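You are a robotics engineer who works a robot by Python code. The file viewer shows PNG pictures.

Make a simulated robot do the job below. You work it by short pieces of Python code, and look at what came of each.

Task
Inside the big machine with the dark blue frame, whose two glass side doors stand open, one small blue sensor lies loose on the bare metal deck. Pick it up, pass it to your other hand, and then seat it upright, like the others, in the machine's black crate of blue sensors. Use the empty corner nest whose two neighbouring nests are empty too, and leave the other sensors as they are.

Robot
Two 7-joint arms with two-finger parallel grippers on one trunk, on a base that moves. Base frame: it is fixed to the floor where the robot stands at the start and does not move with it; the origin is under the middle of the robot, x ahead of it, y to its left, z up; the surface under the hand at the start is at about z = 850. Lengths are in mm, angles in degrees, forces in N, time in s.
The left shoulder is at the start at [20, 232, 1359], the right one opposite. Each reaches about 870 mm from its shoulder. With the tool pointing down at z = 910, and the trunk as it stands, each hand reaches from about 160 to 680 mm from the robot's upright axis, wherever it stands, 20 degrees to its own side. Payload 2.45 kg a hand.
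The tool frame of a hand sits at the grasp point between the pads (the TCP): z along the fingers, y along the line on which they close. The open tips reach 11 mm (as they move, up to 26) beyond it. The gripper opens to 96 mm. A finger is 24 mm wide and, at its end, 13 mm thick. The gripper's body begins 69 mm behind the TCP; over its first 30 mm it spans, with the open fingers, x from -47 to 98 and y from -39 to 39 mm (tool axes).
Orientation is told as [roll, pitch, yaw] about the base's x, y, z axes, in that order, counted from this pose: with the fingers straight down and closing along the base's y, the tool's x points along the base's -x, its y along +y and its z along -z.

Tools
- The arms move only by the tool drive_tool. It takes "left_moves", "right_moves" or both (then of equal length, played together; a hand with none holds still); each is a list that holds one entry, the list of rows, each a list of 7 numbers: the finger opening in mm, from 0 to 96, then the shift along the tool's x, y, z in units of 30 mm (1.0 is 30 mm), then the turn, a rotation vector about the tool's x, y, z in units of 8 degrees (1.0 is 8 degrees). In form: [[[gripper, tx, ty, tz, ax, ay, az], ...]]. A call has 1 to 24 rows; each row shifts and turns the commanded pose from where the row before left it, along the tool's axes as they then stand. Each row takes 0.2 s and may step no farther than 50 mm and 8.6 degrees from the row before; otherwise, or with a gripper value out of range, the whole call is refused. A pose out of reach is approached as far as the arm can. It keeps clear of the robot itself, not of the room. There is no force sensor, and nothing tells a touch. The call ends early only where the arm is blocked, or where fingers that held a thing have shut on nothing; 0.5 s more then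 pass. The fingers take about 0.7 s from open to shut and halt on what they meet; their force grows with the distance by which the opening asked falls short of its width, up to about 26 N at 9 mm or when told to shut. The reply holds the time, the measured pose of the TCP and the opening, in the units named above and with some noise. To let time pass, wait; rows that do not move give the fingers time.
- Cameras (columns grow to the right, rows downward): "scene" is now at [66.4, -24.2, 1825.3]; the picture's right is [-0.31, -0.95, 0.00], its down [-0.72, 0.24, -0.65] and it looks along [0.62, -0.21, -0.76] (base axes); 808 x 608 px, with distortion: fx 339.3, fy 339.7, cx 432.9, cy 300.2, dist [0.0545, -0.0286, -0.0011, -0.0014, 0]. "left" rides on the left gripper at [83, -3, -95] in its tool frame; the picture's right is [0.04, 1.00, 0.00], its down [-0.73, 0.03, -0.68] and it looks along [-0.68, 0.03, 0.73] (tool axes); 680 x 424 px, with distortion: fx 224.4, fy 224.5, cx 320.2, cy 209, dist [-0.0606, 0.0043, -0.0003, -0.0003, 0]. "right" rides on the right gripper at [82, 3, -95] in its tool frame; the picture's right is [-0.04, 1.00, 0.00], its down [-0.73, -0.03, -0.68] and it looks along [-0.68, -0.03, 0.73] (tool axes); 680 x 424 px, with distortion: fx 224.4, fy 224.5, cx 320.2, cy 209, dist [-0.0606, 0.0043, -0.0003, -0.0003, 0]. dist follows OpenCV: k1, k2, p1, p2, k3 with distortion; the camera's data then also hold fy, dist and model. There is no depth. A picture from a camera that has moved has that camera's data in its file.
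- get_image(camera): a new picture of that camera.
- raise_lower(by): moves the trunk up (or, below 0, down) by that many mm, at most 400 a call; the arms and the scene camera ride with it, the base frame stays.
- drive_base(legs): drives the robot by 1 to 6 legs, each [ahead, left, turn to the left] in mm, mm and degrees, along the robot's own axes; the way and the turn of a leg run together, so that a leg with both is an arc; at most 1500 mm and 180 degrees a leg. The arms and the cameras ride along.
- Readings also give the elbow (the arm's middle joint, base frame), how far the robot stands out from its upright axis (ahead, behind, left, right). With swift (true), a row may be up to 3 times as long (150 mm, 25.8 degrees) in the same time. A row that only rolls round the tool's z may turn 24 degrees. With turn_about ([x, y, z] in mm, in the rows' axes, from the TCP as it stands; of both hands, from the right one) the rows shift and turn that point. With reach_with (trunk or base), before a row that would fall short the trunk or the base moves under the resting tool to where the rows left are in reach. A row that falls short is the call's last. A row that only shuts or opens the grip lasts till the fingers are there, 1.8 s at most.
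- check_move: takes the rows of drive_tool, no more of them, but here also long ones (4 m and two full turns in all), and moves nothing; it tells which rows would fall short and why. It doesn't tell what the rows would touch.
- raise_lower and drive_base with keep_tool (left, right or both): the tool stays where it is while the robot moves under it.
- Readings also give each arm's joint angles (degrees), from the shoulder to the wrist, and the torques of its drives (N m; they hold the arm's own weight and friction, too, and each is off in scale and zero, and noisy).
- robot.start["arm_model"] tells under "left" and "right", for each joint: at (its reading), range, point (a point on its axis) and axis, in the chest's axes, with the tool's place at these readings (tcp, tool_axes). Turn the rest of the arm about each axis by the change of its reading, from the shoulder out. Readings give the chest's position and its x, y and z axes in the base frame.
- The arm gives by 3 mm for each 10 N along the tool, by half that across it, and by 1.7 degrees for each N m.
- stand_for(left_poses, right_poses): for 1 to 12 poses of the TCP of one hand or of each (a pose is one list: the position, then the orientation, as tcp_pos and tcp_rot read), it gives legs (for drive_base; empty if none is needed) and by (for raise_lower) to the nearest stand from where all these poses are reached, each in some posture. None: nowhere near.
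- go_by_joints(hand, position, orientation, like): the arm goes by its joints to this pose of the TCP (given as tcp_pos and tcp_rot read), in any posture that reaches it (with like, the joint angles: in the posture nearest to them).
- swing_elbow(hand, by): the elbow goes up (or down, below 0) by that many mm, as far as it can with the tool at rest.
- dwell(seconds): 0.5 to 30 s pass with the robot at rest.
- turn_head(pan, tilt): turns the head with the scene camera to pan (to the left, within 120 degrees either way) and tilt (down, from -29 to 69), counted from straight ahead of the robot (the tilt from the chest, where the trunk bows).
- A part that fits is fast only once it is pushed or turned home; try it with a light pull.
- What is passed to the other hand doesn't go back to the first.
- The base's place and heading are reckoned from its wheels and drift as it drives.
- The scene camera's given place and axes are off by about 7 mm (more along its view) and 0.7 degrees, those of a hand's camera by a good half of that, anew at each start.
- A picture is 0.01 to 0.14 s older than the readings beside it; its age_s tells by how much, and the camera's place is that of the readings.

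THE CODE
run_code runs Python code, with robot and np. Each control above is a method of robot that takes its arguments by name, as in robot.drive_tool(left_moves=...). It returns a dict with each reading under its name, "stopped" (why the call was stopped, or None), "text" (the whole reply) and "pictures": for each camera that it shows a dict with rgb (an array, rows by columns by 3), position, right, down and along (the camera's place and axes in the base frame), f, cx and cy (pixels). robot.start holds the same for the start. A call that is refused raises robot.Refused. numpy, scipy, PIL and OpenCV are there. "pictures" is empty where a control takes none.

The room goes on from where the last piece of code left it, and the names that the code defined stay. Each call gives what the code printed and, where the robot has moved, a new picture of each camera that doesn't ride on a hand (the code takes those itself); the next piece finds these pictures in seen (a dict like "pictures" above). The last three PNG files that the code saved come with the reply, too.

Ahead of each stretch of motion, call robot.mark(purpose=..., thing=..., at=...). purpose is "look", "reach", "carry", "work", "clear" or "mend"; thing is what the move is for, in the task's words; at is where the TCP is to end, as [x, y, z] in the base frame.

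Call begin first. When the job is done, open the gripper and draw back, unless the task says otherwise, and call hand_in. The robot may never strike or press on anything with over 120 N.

Request:
begin()

```text
The code runs in /workdir/runs/start0.
time: 0.0
left_tcp_pos: [503.0, 317.1, 1271.1]
left_tcp_rot: [-0.1, 0.1, 0.0]
left_finger_gap: 96.1
left_joint angles: [96.4, 53.2, -78.6, 92.7, -85.3, 106.1, -139.4]
left_joint torques: [13.69, -0.69, 5.79, -2.56, 0.25, 0.2, 0.1]
left_elbow: [247.5, 488.8, 1390.8]
right_tcp_pos: [426.7, -152.3, 1265.5]
right_tcp_rot: [-0.1, -0.1, 0.0]
right_finger_gap: 95.9
right_joint angles: [145.0, 25.7, -140.9, 111.1, 133.5, -61.7, 51.2]
right_joint torques: [14.09, -1.82, 6.98, -3.47, -0.09, -0.08, 0.02]
right_elbow: [220.4, -365.0, 1605.6]
trunk travel left (down, up): [-526.0, 41.0]
robot x, y, heading: [-0.9, -1.2, 0.2]
stands out: [556.0, 275.0, 564.0, 439.0]
chest position: [4.4, 2.2, 1358.5]
chest axes: [[1.0, 0.0, -0.0047], [0.0, 1.0, -0.0011], [0.0047, 0.0011, 1.0]]
head pan, tilt: [-18.4, 49.0]
at 0 s; pictures: scene
```

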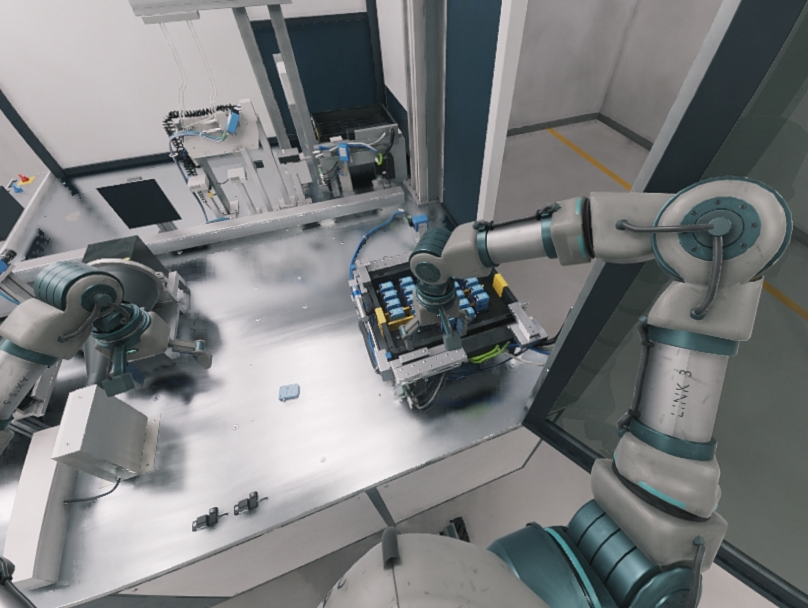

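```python
from PIL import Image
import cv2, json
print(robot.start.keys())
print(robot.start['text'])
print(robot.start['arm_model'])
P={}
for c in ['scene','left','right']:
    r=robot.get_image(camera=c)
    p=r['pictures'][c]; P[c]=p
    print(c,{k:v for k,v in p.items() if k!='rgb'})
    im=Image.fromarray(p['rgb']); im=im.resize((im.width*2,im.height*2),Image.LANCZOS); im.save(c+'0.png')
```

```text
dict_keys(['stopped', 'text', 'time', 'left_tcp_pos', 'left_tcp_rot', 'left_finger_gap', 'left_joint angles', 'left_joint torques', 'left_elbow', 'right_tcp_pos', 'right_tcp_rot', 'right_finger_gap', 'right_joint angles', 'right_joint torques', 'right_elbow', 'trunk travel left (down, up)', 'robot x, y, heading', 'stands out', 'chest position', 'chest axes', 'head pan, tilt', 'pictures', 'arm_model'])
time: 0.0
left_tcp_pos: [503.0, 317.1, 1271.1]
left_tcp_rot: [-0.1, 0.1, 0.0]
left_finger_gap: 96.1
left_joint angles: [96.4, 53.2, -78.6, 92.7, -85.3, 106.1, -139.4]
left_joint torques: [13.69, -0.69, 5.79, -2.56, 0.25, 0.2, 0.1]
left_elbow: [247.5, 488.8, 1390.8]
right_tcp_pos: [426.7, -152.3, 1265.5]
right_tcp_rot: [-0.1, -0.1, 0.0]
right_finger_gap: 95.9
right_joint angles: [145.0, 25.7, -140.9, 111.1, 133.5, -61.7, 51.2]
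right_joint torques: [14.09, -1.82, 6.98, -3.47, -0.09, -0.08, 0.02]
right_elbow: [220.4, -365.0, 1605.6]
trunk travel left (down, up): [-526.0, 41.0]
robot x, y, heading: [-0.9, -1.2, 0.2]
stands out: [556.0, 275.0, 564.0, 439.0]
chest position: [4.4, 2.2, 1358.5]
chest axes: [[1.0, 0.0, -0.0047], [0.0, 1.0, -0.0011], [0.0047, 0.0011, 1.0]]
head pan, tilt: [-18.4, 49.0]
{'left': {'at': [96.41, 53.23, -78.6, 92.75, -85.33, 106.13, -139.4], 'range': [[-66.0, 170.0], [-23.0, 147.0], [-147.0, 147.0], [2.0, 144.0], [-164.0, 164.0], [-115.0, 115.0], [-172.0, 172.0]], 'point': [[14.9, 159.9, 1.4], [14.9, 230.9, 1.5], [76.2, 313.4, 8.7], [242.1, 487.9, 34.2], [335.0, 448.1, 65.4], [491.8, 313.5, 126.2], [492.2, 313.5, 71.3]], 'axis': [[0.0, -1.0, -0.0011], [-0.1153, -0.0011, 0.9933], [-0.5947, -0.8009, -0.0699], [0.2703, -0.1173, -0.9556], [-0.7278, 0.6249, -0.2825], [0.6502, 0.7598, 0.0055], [-0.0072, -0.001, 1.0]], 'slides': [False, False, False, False, False, False, False], 'tcp': [493.3, 313.7, -80.3], 'tool_axes': [[-1.0, -0.0008, -0.0072], [-0.0008, 1.0, 0.001], [0.0072, 0.001, -1.0]]}, 'right': {'at': [144.97, 25.7, -140.89, 111.07, 133.47, -61.69, 51.21], 'range': [[-66.0, 170.0], [-23.0, 147.0], [-147.0, 147.0], [2.0, 144.0], [-164.0, 164.0], [-115.0, 115.0], [-172.0, 172.0]], 'point': [[14.9, -162.9, 1.1], [14.9, -233.9, 1.0], [67.9, -278.6, 77.1], [215.6, -365.7, 248.1], [295.2, -302.2, 219.2], [414.8, -154.2, 118.1], [415.3, -154.1, 63.1]], 'axis': [[0.0, -1.0, -0.0011], [0.821, 0.0006, -0.571], [0.5145, -0.4344, 0.7393], [-0.3258, 0.6985, 0.6372], [0.5552, 0.6868, -0.469], [0.7795, -0.6264, 0.0055], [0.008, 0.0011, -1.0]], 'slides': [False, False, False, False, False, False, False], 'tcp': [416.5, -154.0, -88.5], 'tool_axes': [[-1.0, -0.0001, -0.008], [-0.0002, 1.0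, 0.0011], [0.008, 0.0011, -1.0]]}}
scene {'position': array([  66.4,  -24.2, 1825.3]), 'right': array([-0.3149, -0.9491,  0.0022]), 'down': array([-0.7188,  0.237 , -0.6536]), 'along': array([ 0.6198, -0.2074, -0.7568]), 'f': 339.3, 'cx': 432.9, 'cy': 300.2, 'fy': 339.7, 'dist': array([ 0.0545, -0.0286, -0.0011, -0.0014,  0.    ]), 'model': 'radial', 'age_s': 0.074}
left {'position': array([ 420.5,  313.5, 1365.6]), 'right': array([-0.042 ,  0.9991, -0.0021]), 'down': array([0.735 , 0.0324, 0.6774]), 'along': array([ 0.6768,  0.0269, -0.7357]), 'f': 224.4, 'cx': 320.2, 'cy': 209.0, 'fy': 224.5, 'dist': array([-0.0606,  0.0043, -0.0003, -0.0003,  0.    ]), 'model': 'radial', 'age_s': 0.097}
right {'position': array([ 343. , -147.3, 1360. ]), 'right': array([ 4.090e-02,  9.992e-01, -5.000e-04]), 'down': array([ 0.7331, -0.0297,  0.6795]), 'along': array([ 0.6789, -0.0282, -0.7337]), 'f': 224.4, 'cx': 320.2, 'cy': 209.0, 'fy': 224.5, 'dist': array([-0.0606,  0.0043, -0.0003, -0.0003,  0.    ]), 'model': 'radial', 'age_s': 0.081}
at 0 s; pictures: scene0.png, left0.png, right0.png
```

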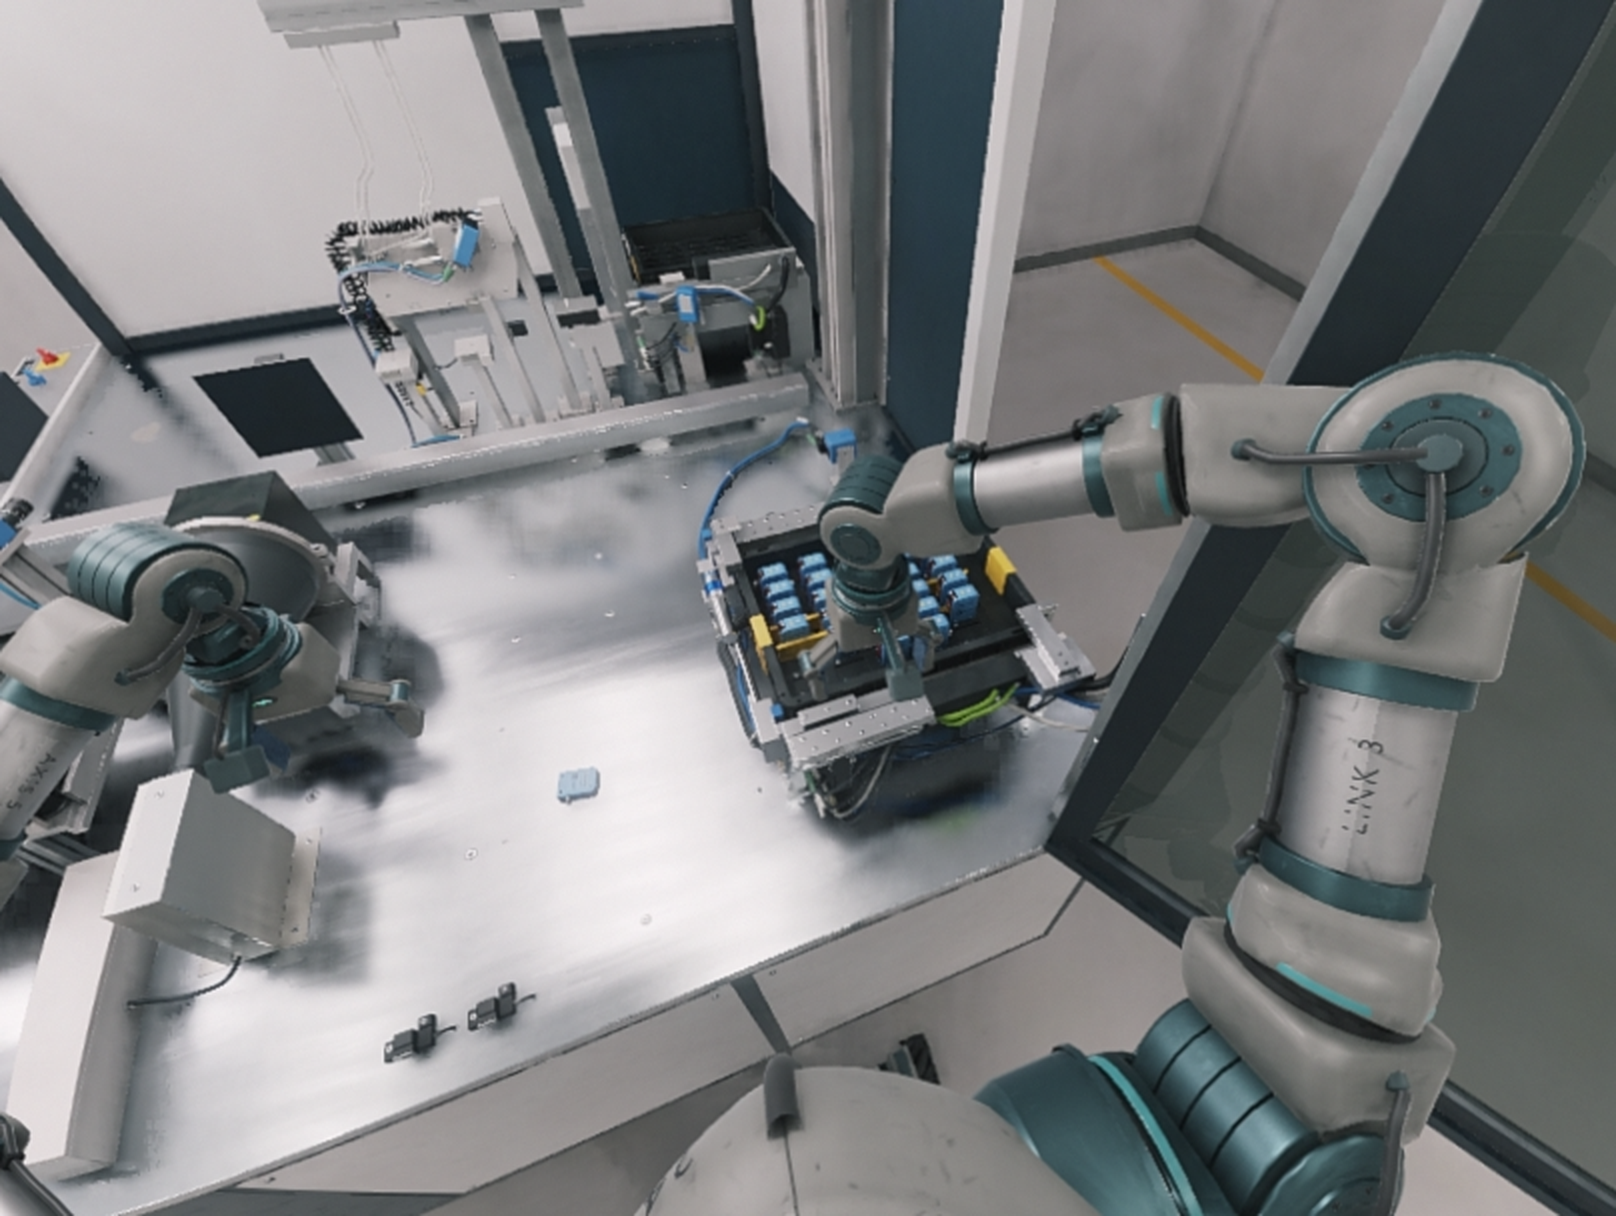

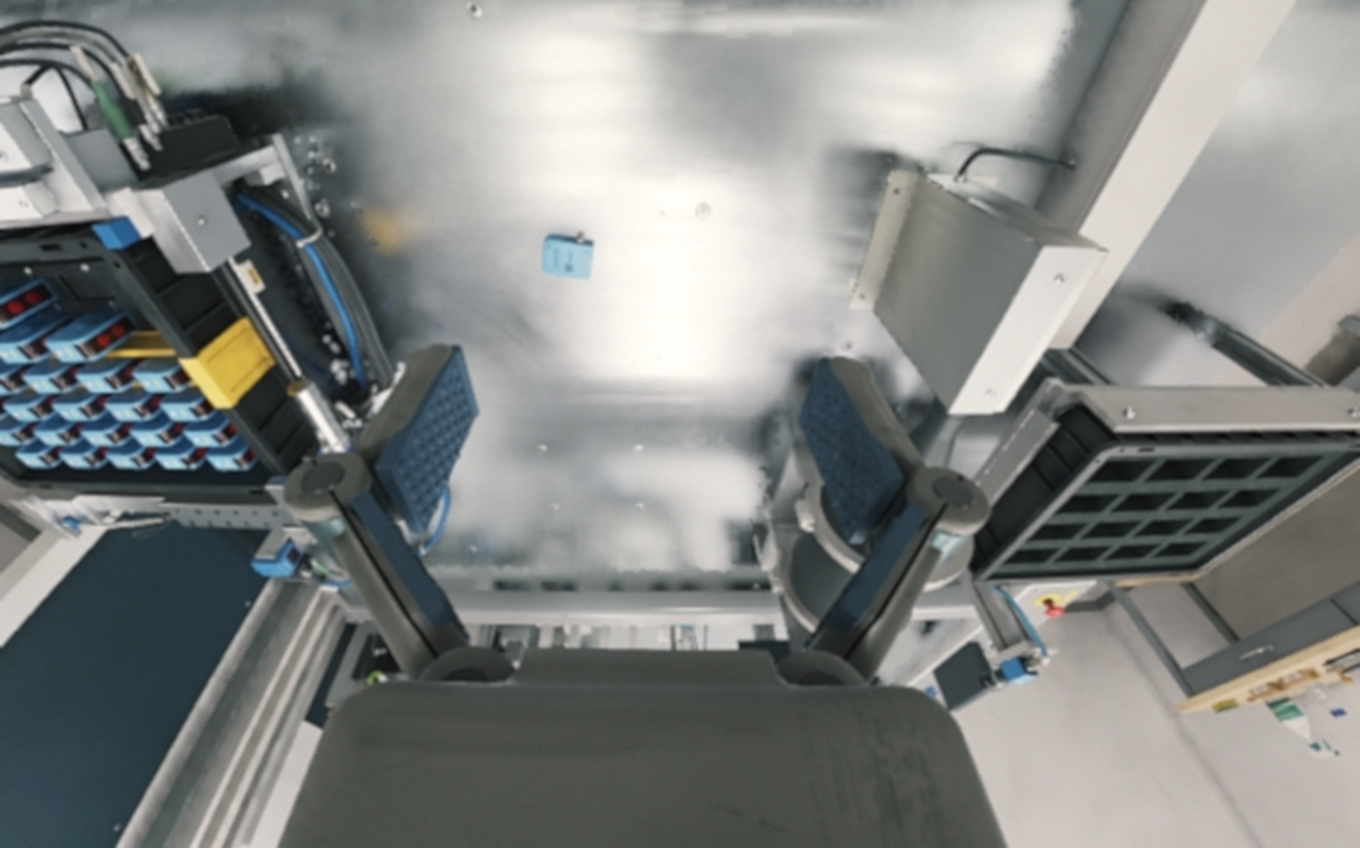

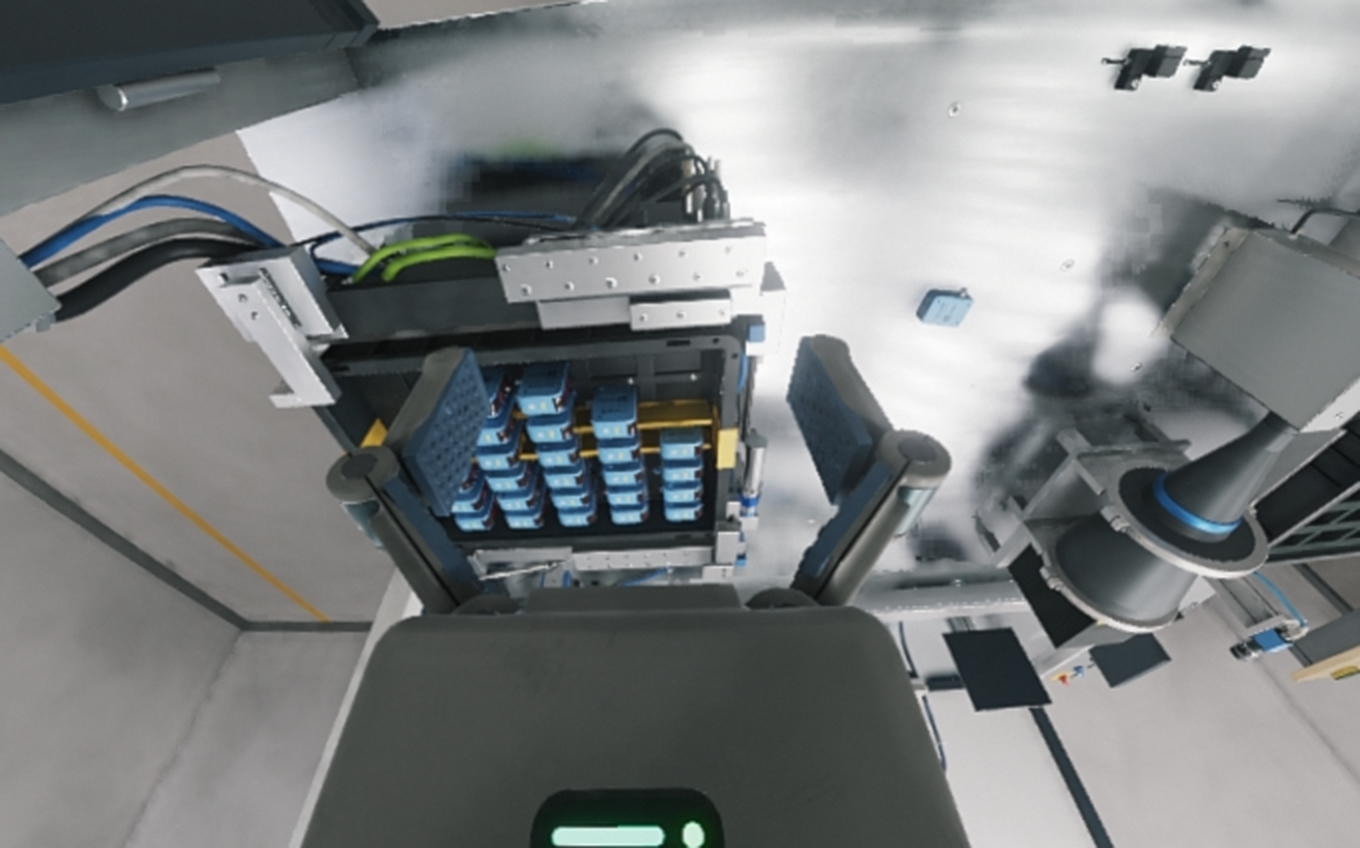

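```python
from scipy.spatial.transform import Rotation as Rot
def shot(c,n=6):
    acc=None; ps=[]
    for i in range(n):
        r=robot.get_image(camera=c); p=r['pictures'][c]; ps.append(p)
    q=dict(ps[-1])
    q['rgb']=np.mean([p['rgb'].astype(float) for p in ps],0).clip(0,255).astype(np.uint8)
    for k in ['position','right','down','along']:
        q[k]=np.mean([p[k] for p in ps],0)
    q['read']=r
    return q
def K(p): return np.array([[p['f'],0,p['cx']],[0,p['fy'],p['cy']],[0,0,1.]])
def Rc(p):
    M=np.array([p['right'],p['down'],p['along']]).T
    u,s,vt=np.linalg.svd(M); return u@vt
def ray(p,u,v):
    x=cv2.undistortPointsIter(np.array([[[u,v]]],float),K(p),np.array(p['dist'],float),None,None,(3,100,1e-9))[0,0]
    d=Rc(p)@np.array([x[0],x[1],1.]); return d/np.linalg.norm(d)
def onz(p,u,v,z):
    d=ray(p,u,v); o=p['position']; return o+d*(z-o[2])/d[2]
def proj(p,X):
    X=np.atleast_2d(np.array(X,float)); Xc=(X-p['position'])@Rc(p)
    uv,_=cv2.projectPoints(Xc,np.zeros(3),np.zeros(3),K(p),np.array(p['dist'],float)); return uv[:,0]
def tri(obs):
    A=np.zeros((3,3));b=np.zeros(3)
    for p,u,v in obs:
        d=ray(p,u,v);M=np.eye(3)-np.outer(d,d);A+=M;b+=M@p['position']
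    X=np.linalg.solve(A,b)
    return X,[np.round(proj(p,X)[0]-[u,v],1) for p,u,v in obs]
def crop(p,box,s,name,grid=10,gamma=1.0,pts=None,lines=None):
    x0,y0,x1,y1=box
    a=p['rgb'][y0:y1,x0:x1].astype(float)
    a=(255*(a/255)**gamma).astype(np.uint8)
    a=cv2.resize(a,None,fx=s,fy=s,interpolation=cv2.INTER_CUBIC)
    a=np.ascontiguousarray(a)
    T=lambda u,v:(int(round((u-x0+.5)*s-.5)),int(round((v-y0+.5)*s-.5)))
    if grid:
        for u in range(-(-x0//grid)*grid,x1,grid):
            X=T(u,0)[0]; cv2.line(a,(X,0),(X,8),(255,0,0),1); cv2.putText(a,str(u),(X-12,20),0,0.4,(255,0,0),1)
        for v in range(-(-y0//grid)*grid,y1,grid):
            Y=T(0,v)[1]; cv2.line(a,(0,Y),(8,Y),(255,0,0),1); cv2.putText(a,str(v),(10,Y+4),0,0.4,(255,0,0),1)
        for u in range(-(-x0//grid)*grid,x1,grid):
            for v in range(-(-y0//grid)*grid,y1,grid):
                cv2.circle(a,T(u,v),1,(255,0,255),-1)
    if pts is not None:
        for u,v in pts: cv2.circle(a,T(u,v),3,(0,255,0),1)
    if lines is not None:
        for l in lines:
            cv2.line(a,T(*l[0]),T(*l[1]),(0,255,0) if len(l)<3 else l[2],1,cv2.LINE_AA)
    Image.fromarray(a).save(name)
S0=shot('scene');L0=shot('left');R0=shot('right')
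crop(S0,(265,372,315,412),20,'a.png',5)
crop(L0,(258,106,308,150),20,'b.png',5)
crop(R0,(210,150,400,290),7,'c.png',10,0.7)
```

```text
at 0 s; pictures: a.png, b.png, c.png
```

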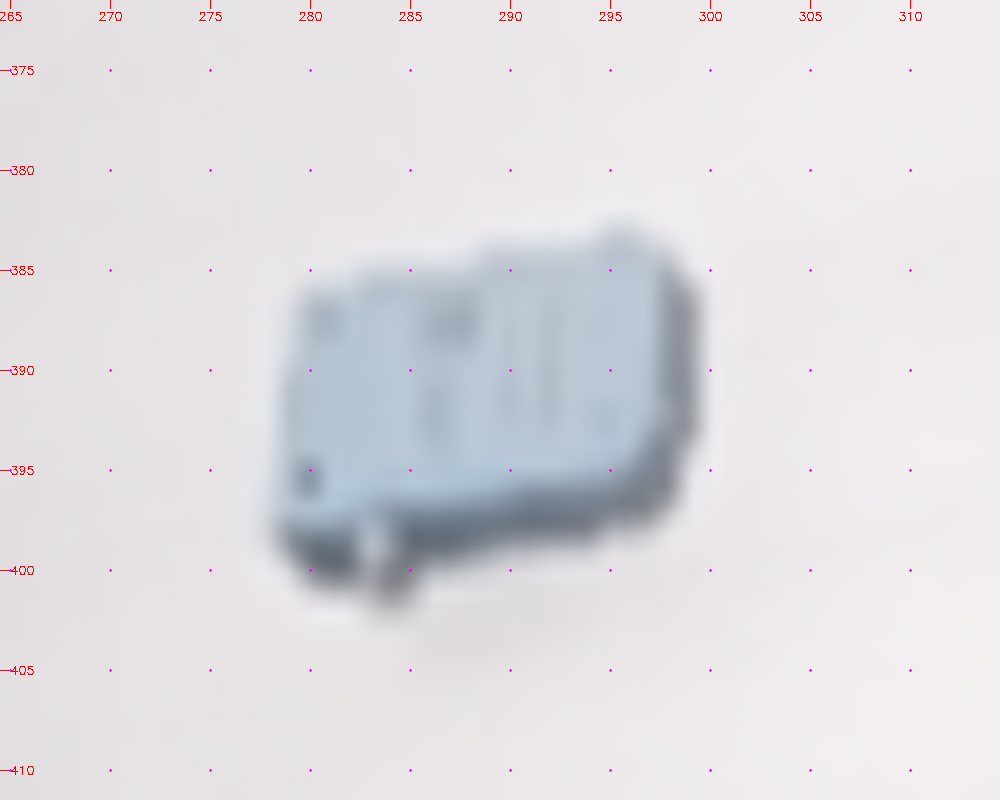

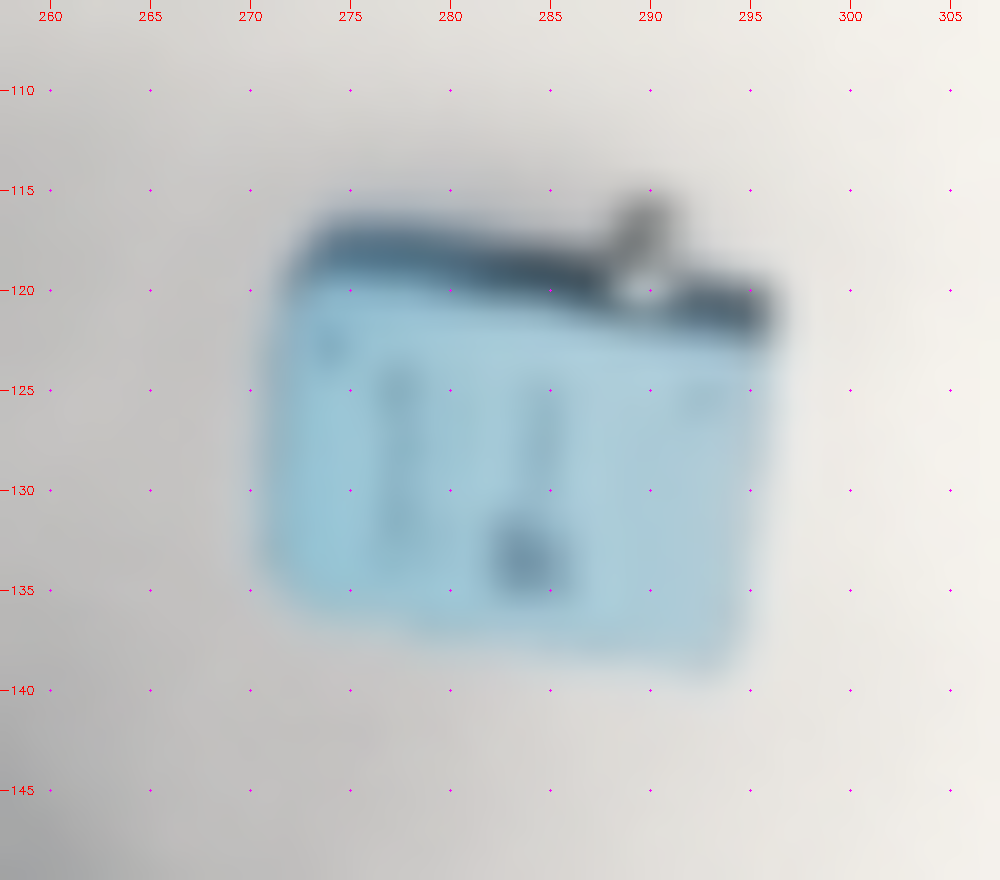

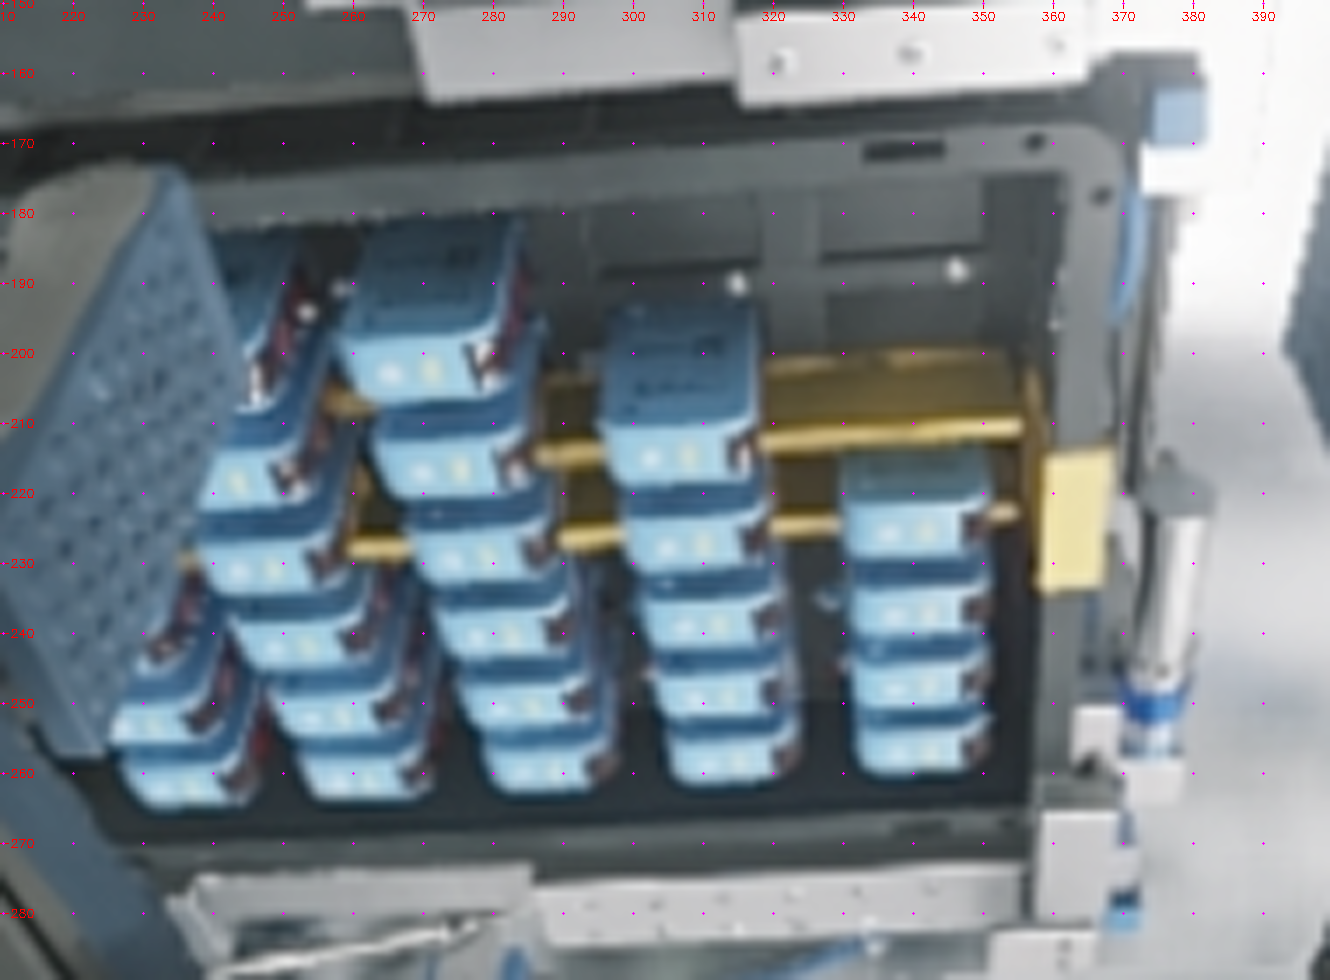

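```python
crop(S0,(345,240,545,400),7,'a.png',10,0.65)
crop(L0,(0,100,160,260),7,'b.png',10,0.65)
crop(R0,(450,134,500,174),20,'c.png',5,1)
```

```text
at 0 s; pictures: a.png, b.png, c.png
```

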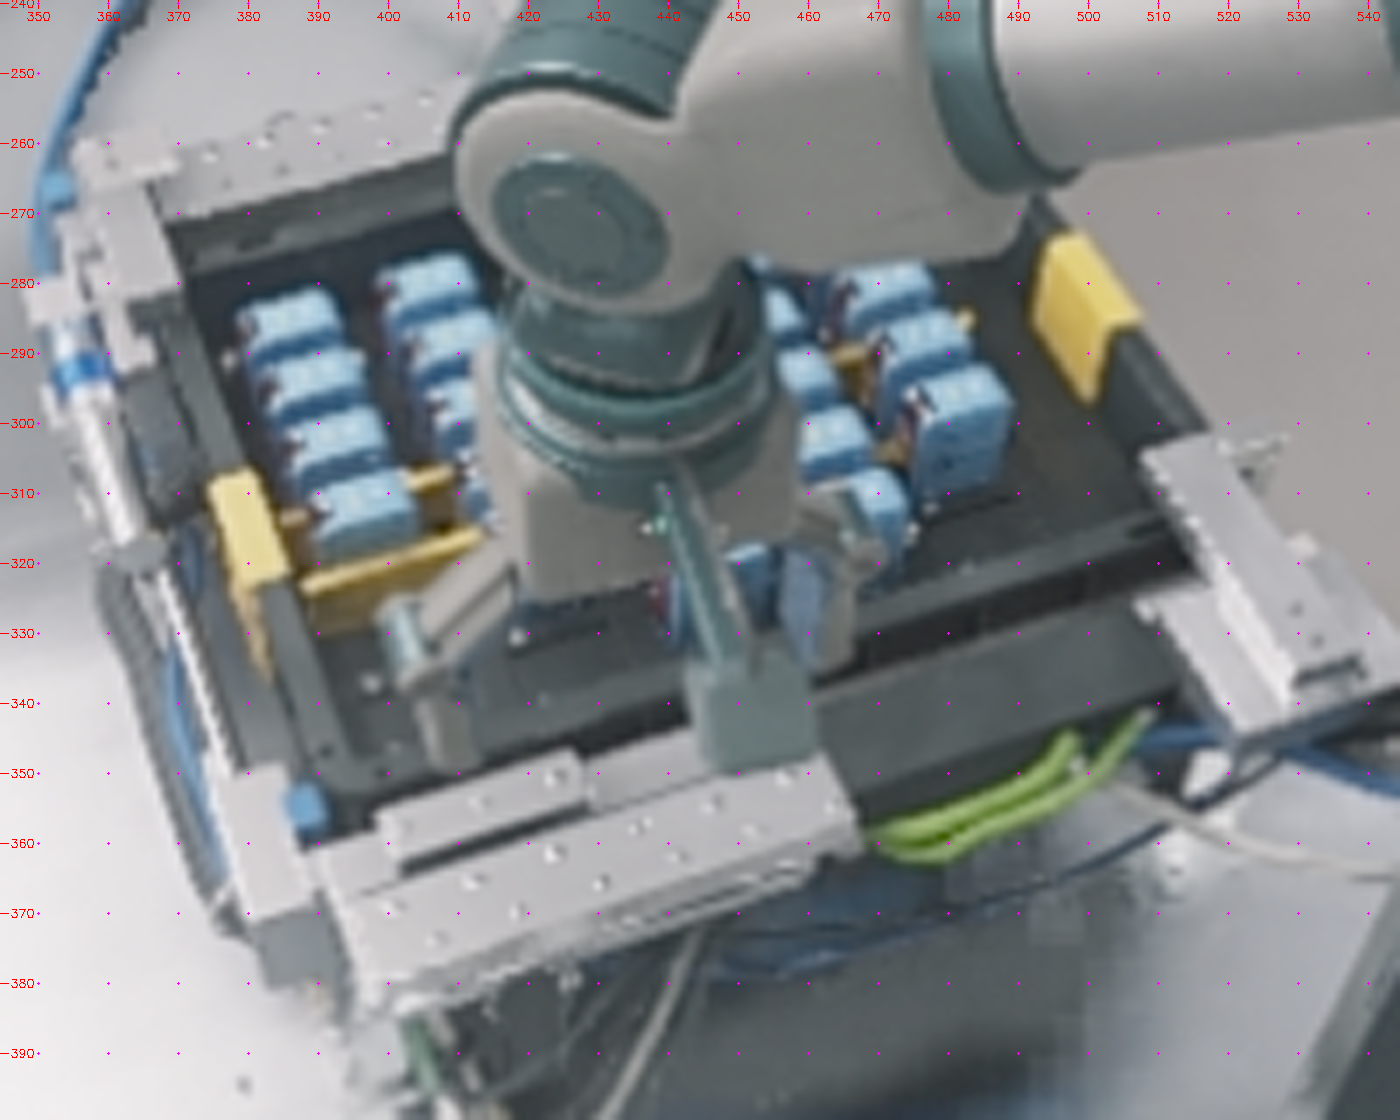

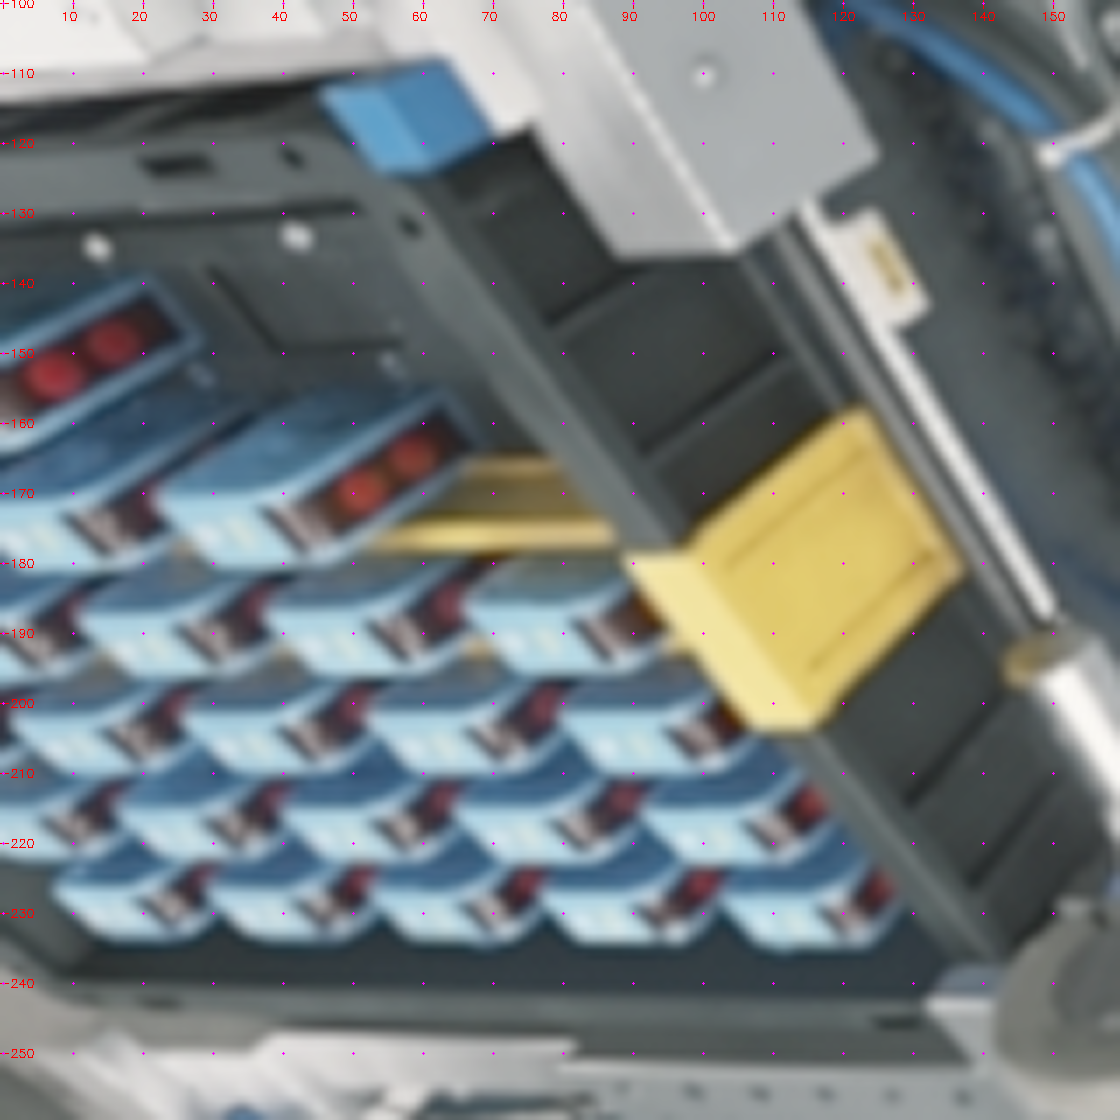

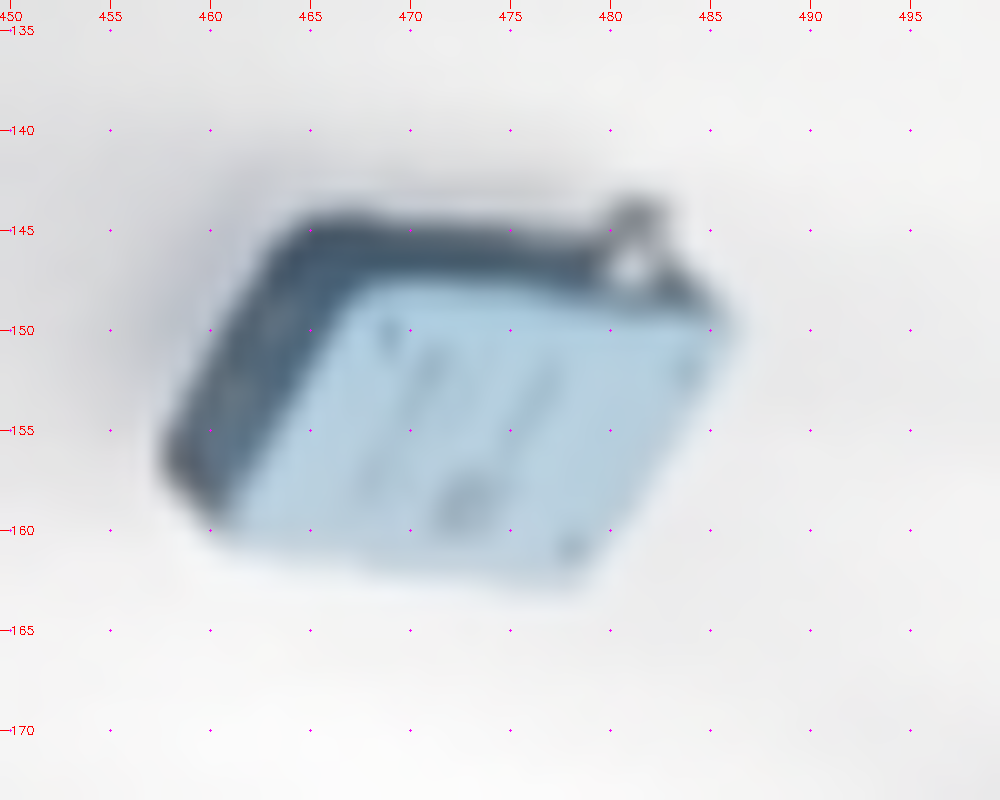

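```python
np.set_printoptions(precision=1,suppress=True)
def T(name,*obs):
    X,e=tri(obs); print(name,X,e); return X
T('qr',(L0,283.8,133.3),(R0,472.8,158.8),(S0,287,387.5))
T('qr',(L0,283.8,133.3),(R0,472.8,158.8))
T('conn',(L0,289.7,116.5),(R0,481.3,144.5),(S0,284,400.5))
T('hole1',(L0,274,122.7),(R0,469,150.2),(S0,294.7,392.5))
T('hole2',(L0,292.6,125.3),(R0,483.8,151.8),(S0,280,395.3))
T('deck screw',(L0,351.2,105),(R0,533.5,132),(S0,235.3,427))
T('deck screw2',(L0,237.5,5),(R0,477,54),(S0,323,459.5))
T('pin1',(L0,42,133.3),(R0,346.3,188.1))
T('pin2',(L0,13.5,134.8),(R0,315,190))
T('rimhole1',(L0,41.2,122),(R0,357.4,169.8),(S0,398.5,350))
T('rimhole2',(L0,58,132),(R0,367,177.4),(S0,391,346.7))
T('rimslot',(L0,24.8,123),(R0,338.6,171.1))
T('rimslot far',(L0,128,245.5),(R0,341,268),(S0,381,275))
T('yellow c',(L0,88.7,179),(R0,358.8,214.5),(S0,385.5,322.3))
T('yellow c',(L0,115.5,204),(R0,367,233.5),(S0,374.3,308.3))
for nm,p,pts in [('L',L0,[(272.3,119.3),(296,122.8),(294.3,139.5),(270,136)]),('R',R0,[(467.3,147.3),(486.7,149.3),(478.5,163.3),(460,161)]),('S',S0,[(297.3,395),(278.3,398),(279.7,386),(297.5,383)])]:
    print(nm,[onz(p,u,v,870) for u,v in pts])
```

```text
qr [650.  237.5 863.3] [array([0.4, 1.5]), array([0.9, 2.3]), array([1.7, 2.7])]
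qr [647.3 236.2 858.4] [array([ 0.1, -0.4]), array([-0.1,  0.4])]
conn [614.8 251.  853.2] [array([0. , 2.1]), array([1. , 2.3]), array([1.6, 3.1])]
hole1 [624.8 216.7 864.6] [array([0.3, 1.6]), array([1. , 2.5]), array([1.7, 2.9])]
hole2 [630.2 258.5 863.3] [array([0.2, 1.7]), array([0.9, 2.4]), array([1.6, 2.9])]
deck screw [588.1 389.5 836.8] [array([-0.3,  1.9]), array([0.8, 1.7]), array([1.1, 2.8])]
deck screw2 [417.3 163.7 846.3] [array([-0.7,  2.2]), array([1.2, 1.9]), array([0.8, 2.5])]
pin1 [ 566.9 -112.8 1061.8] [array([-0.3,  3.3]), array([ 0.4, -3. ])]
pin2 [ 567.5 -164.6 1063.9] [array([-0.4,  3. ]), array([ 0.4, -2.9])]
rimhole1 [ 545.4  -94.6 1062.3] [array([0.6, 1.2]), array([1.4, 4.2]), array([1.6, 2.9])]
rimhole2 [ 561.6  -78.2 1061.7] [array([0.7, 1.1]), array([1. , 4.3]), array([1.5, 3. ])]
rimslot [ 543.5 -126.6 1059.2] [array([ 0. , -1.5]), array([-0.2,  1.4])]
rimslot far [ 838.6 -114.1 1056.4] [array([ 1.7, -0.5]), array([0.6, 3.4]), array([1.6, 1.9])]
yellow c [ 648.9  -84.2 1058.8] [array([ 1.3, -0. ]), array([1.1, 3.8]), array([1.7, 2.2])]
yellow c [ 705.5  -64.1 1060.3] [array([ 1.5, -0.1]), array([0.5, 4.3]), array([1.5, 2.7])]
L [array([611.4, 214.3, 870. ]), array([617.4, 266.6, 870. ]), array([657.6, 261.6, 870. ]), array([650.9, 205.2, 870. ])]
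R [array([606.7, 200. , 870. ]), array([612.9, 252.2, 870. ]), array([652.7, 248.1, 870. ]), array([644.9, 195.7, 870. ])]
S [array([622. , 212.7, 870. ]), array([630.2, 265.5, 870. ]), array([668.7, 260.5, 870. ]), array([661.8, 209.7, 870. ])]
at 0 s; pictures: none, as the robot has not moved
```

```python
T('pinA',(L0,42,133.3),(R0,315,190))
T('pinA',(L0,42,133.3),(R0,315,190),(S0,418.3,330.3))
T('pinB',(R0,346.3,188.1),(S0,397.7,337))
T('pinC',(R0,253.5,194),(L0,13.5,134.8))
T('led c1r3',(L0,80,192),(R0,342,225.3))
T('led c2r2',(L0,35,176),(R0,308,214.7))
T('led c3r2',(L0,6,176.5),(R0,275.4,216.6))
T('led c1r6',(L0,112,231.5),(R0,342.3,256.7))
T('door corner',(S0,524,423),(R0,186,17))
for uv in [(524,423),(370,488),(100,596)]: print('deck edge',onz(S0,*uv,845))
T('box top',(S0,96,385),(L0,474,206),(R0,648,215))
T('box top2',(S0,52.5,458),(L0,553,125))
T('plate',(S0,467.5,360),(R0,248,128))
T('plate',(S0,397,382),(R0,383,113))
for yaw in (83,-97):
    print(yaw,robot.stand_for(left_poses=[[640,232,870,0,0,yaw]],right_poses=None) )
print(robot.stand_for(left_poses=[[640,232,870,0,0,83]],right_poses=[[590,-115,1060,0,0,90]]) )
print(robot.stand_for(left_poses=[[640,232,870,0,0,83]],right_poses=[[590,-115,1060,0,0,-90]]) )
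```

```text
pinA [ 588.3 -165.5 1028. ] [array([-0.9,  6. ]), array([ 0.9, -5.7])]
pinA [ 595.6 -164.  1034.7] [array([-0.6, 11.7]), array([ 1.8, -0.3]), array([1.9, 6.6])]
pinB [ 640.  -106.3  986.7] [array([-0.9,  3.4]), array([-0.1,  2.5])]
pinC [ 613.6 -292.7  992. ] [array([ 1.4, -8.1]), array([-1.9,  8.2])]
led c1r3 [ 672.2 -118.2 1060.3] [array([ 0.5, -2.5]), array([-0.2,  2.4])]
led c2r2 [ 636.9 -182.6 1062.9] [array([ 0.4, -2.2]), array([-0.2,  2.1])]
led c3r2 [ 637.5 -243.8 1064.9] [array([ 0.5, -2.2]), array([-0.2,  2.1])]
led c1r6 [ 776.8 -114.8 1062.4] [array([ 0.7, -2.6]), array([-0.1,  2.5])]
door corner [ 336.4 -387.4  858.9] [array([-0.7,  0.7]), array([-1.5,  0.7])]
deck edge [ 341.5 -395.6  845. ]
deck edge [317.4  59.3 845. ]
deck edge [292.1 654.1 845. ]
box top [ 712.9  645.2 1024.1] [array([-1.3,  2.4]), array([-1.7,  0.3]), array([-0.2,  1.7])]
box top2 [ 515.5  638.7 1077.9] [array([0.6, 0.3]), array([0.6, 0.7])]
plate [ 449.9 -240.9 1098.5] [array([-0.6,  0.7]), array([-1.6,  1. ])]
plate [ 453.5  -68.7 1074.4] [array([2. , 2.4]), array([2.3, 5.6])]
83 {'stopped': None, 'text': 'legs: [[0.0, 0.0, -15.0]]\nby: -300.0', 'legs': [[0.0, 0.0, -15.0]], 'by': -300.0, 'pictures': {}}
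-97 {'stopped': None, 'text': 'legs: [[0.0, 0.0, -15.0]]\nby: -300.0', 'legs': [[0.0, 0.0, -15.0]], 'by': -300.0, 'pictures': {}}
{'stopped': None, 'text': 'legs: []\nby: -300.0', 'legs': [], 'by': -300.0, 'pictures': {}}
{'stopped': None, 'text': 'legs: []\nby: -300.0', 'legs': [], 'by': -300.0, 'pictures': {}}
at 0 s; pictures: scene
```

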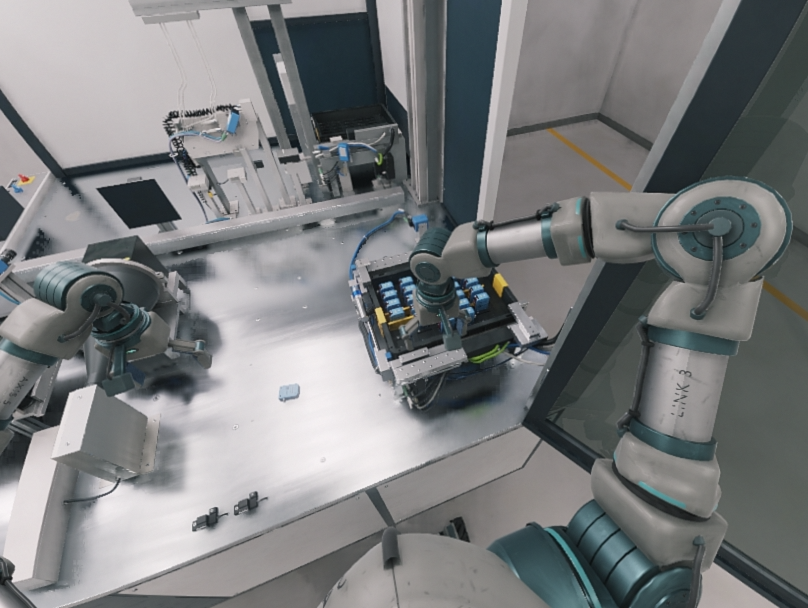

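```python
crop(L0,(100,0,460,290),4,'a.png',20,1.3)
crop(R0,(340,0,680,300),4,'b.png',20,1.5)
crop(S0,(130,220,450,540),4,'c.png',20,1.5)
for uv in [(524,423),(600,468),(808,603)]: print('door bottom',onz(S0,*uv,860))
for z in (860,1200,1500,1700): print(z,proj(S0,[338,-390,z]))
```

```text
door bottom [ 337.3 -390.   860. ]
door bottom [ 172.1 -520.9  860. ]
door bottom [-211.6 -784.4  860. ]
860 [[523.9 422.7]]
1200 [[556.7 360.6]]
1500 [[615.6 251.5]]
1700 [[700.6  94.4]]
at 0 s; pictures: a.png, b.png, c.png
```

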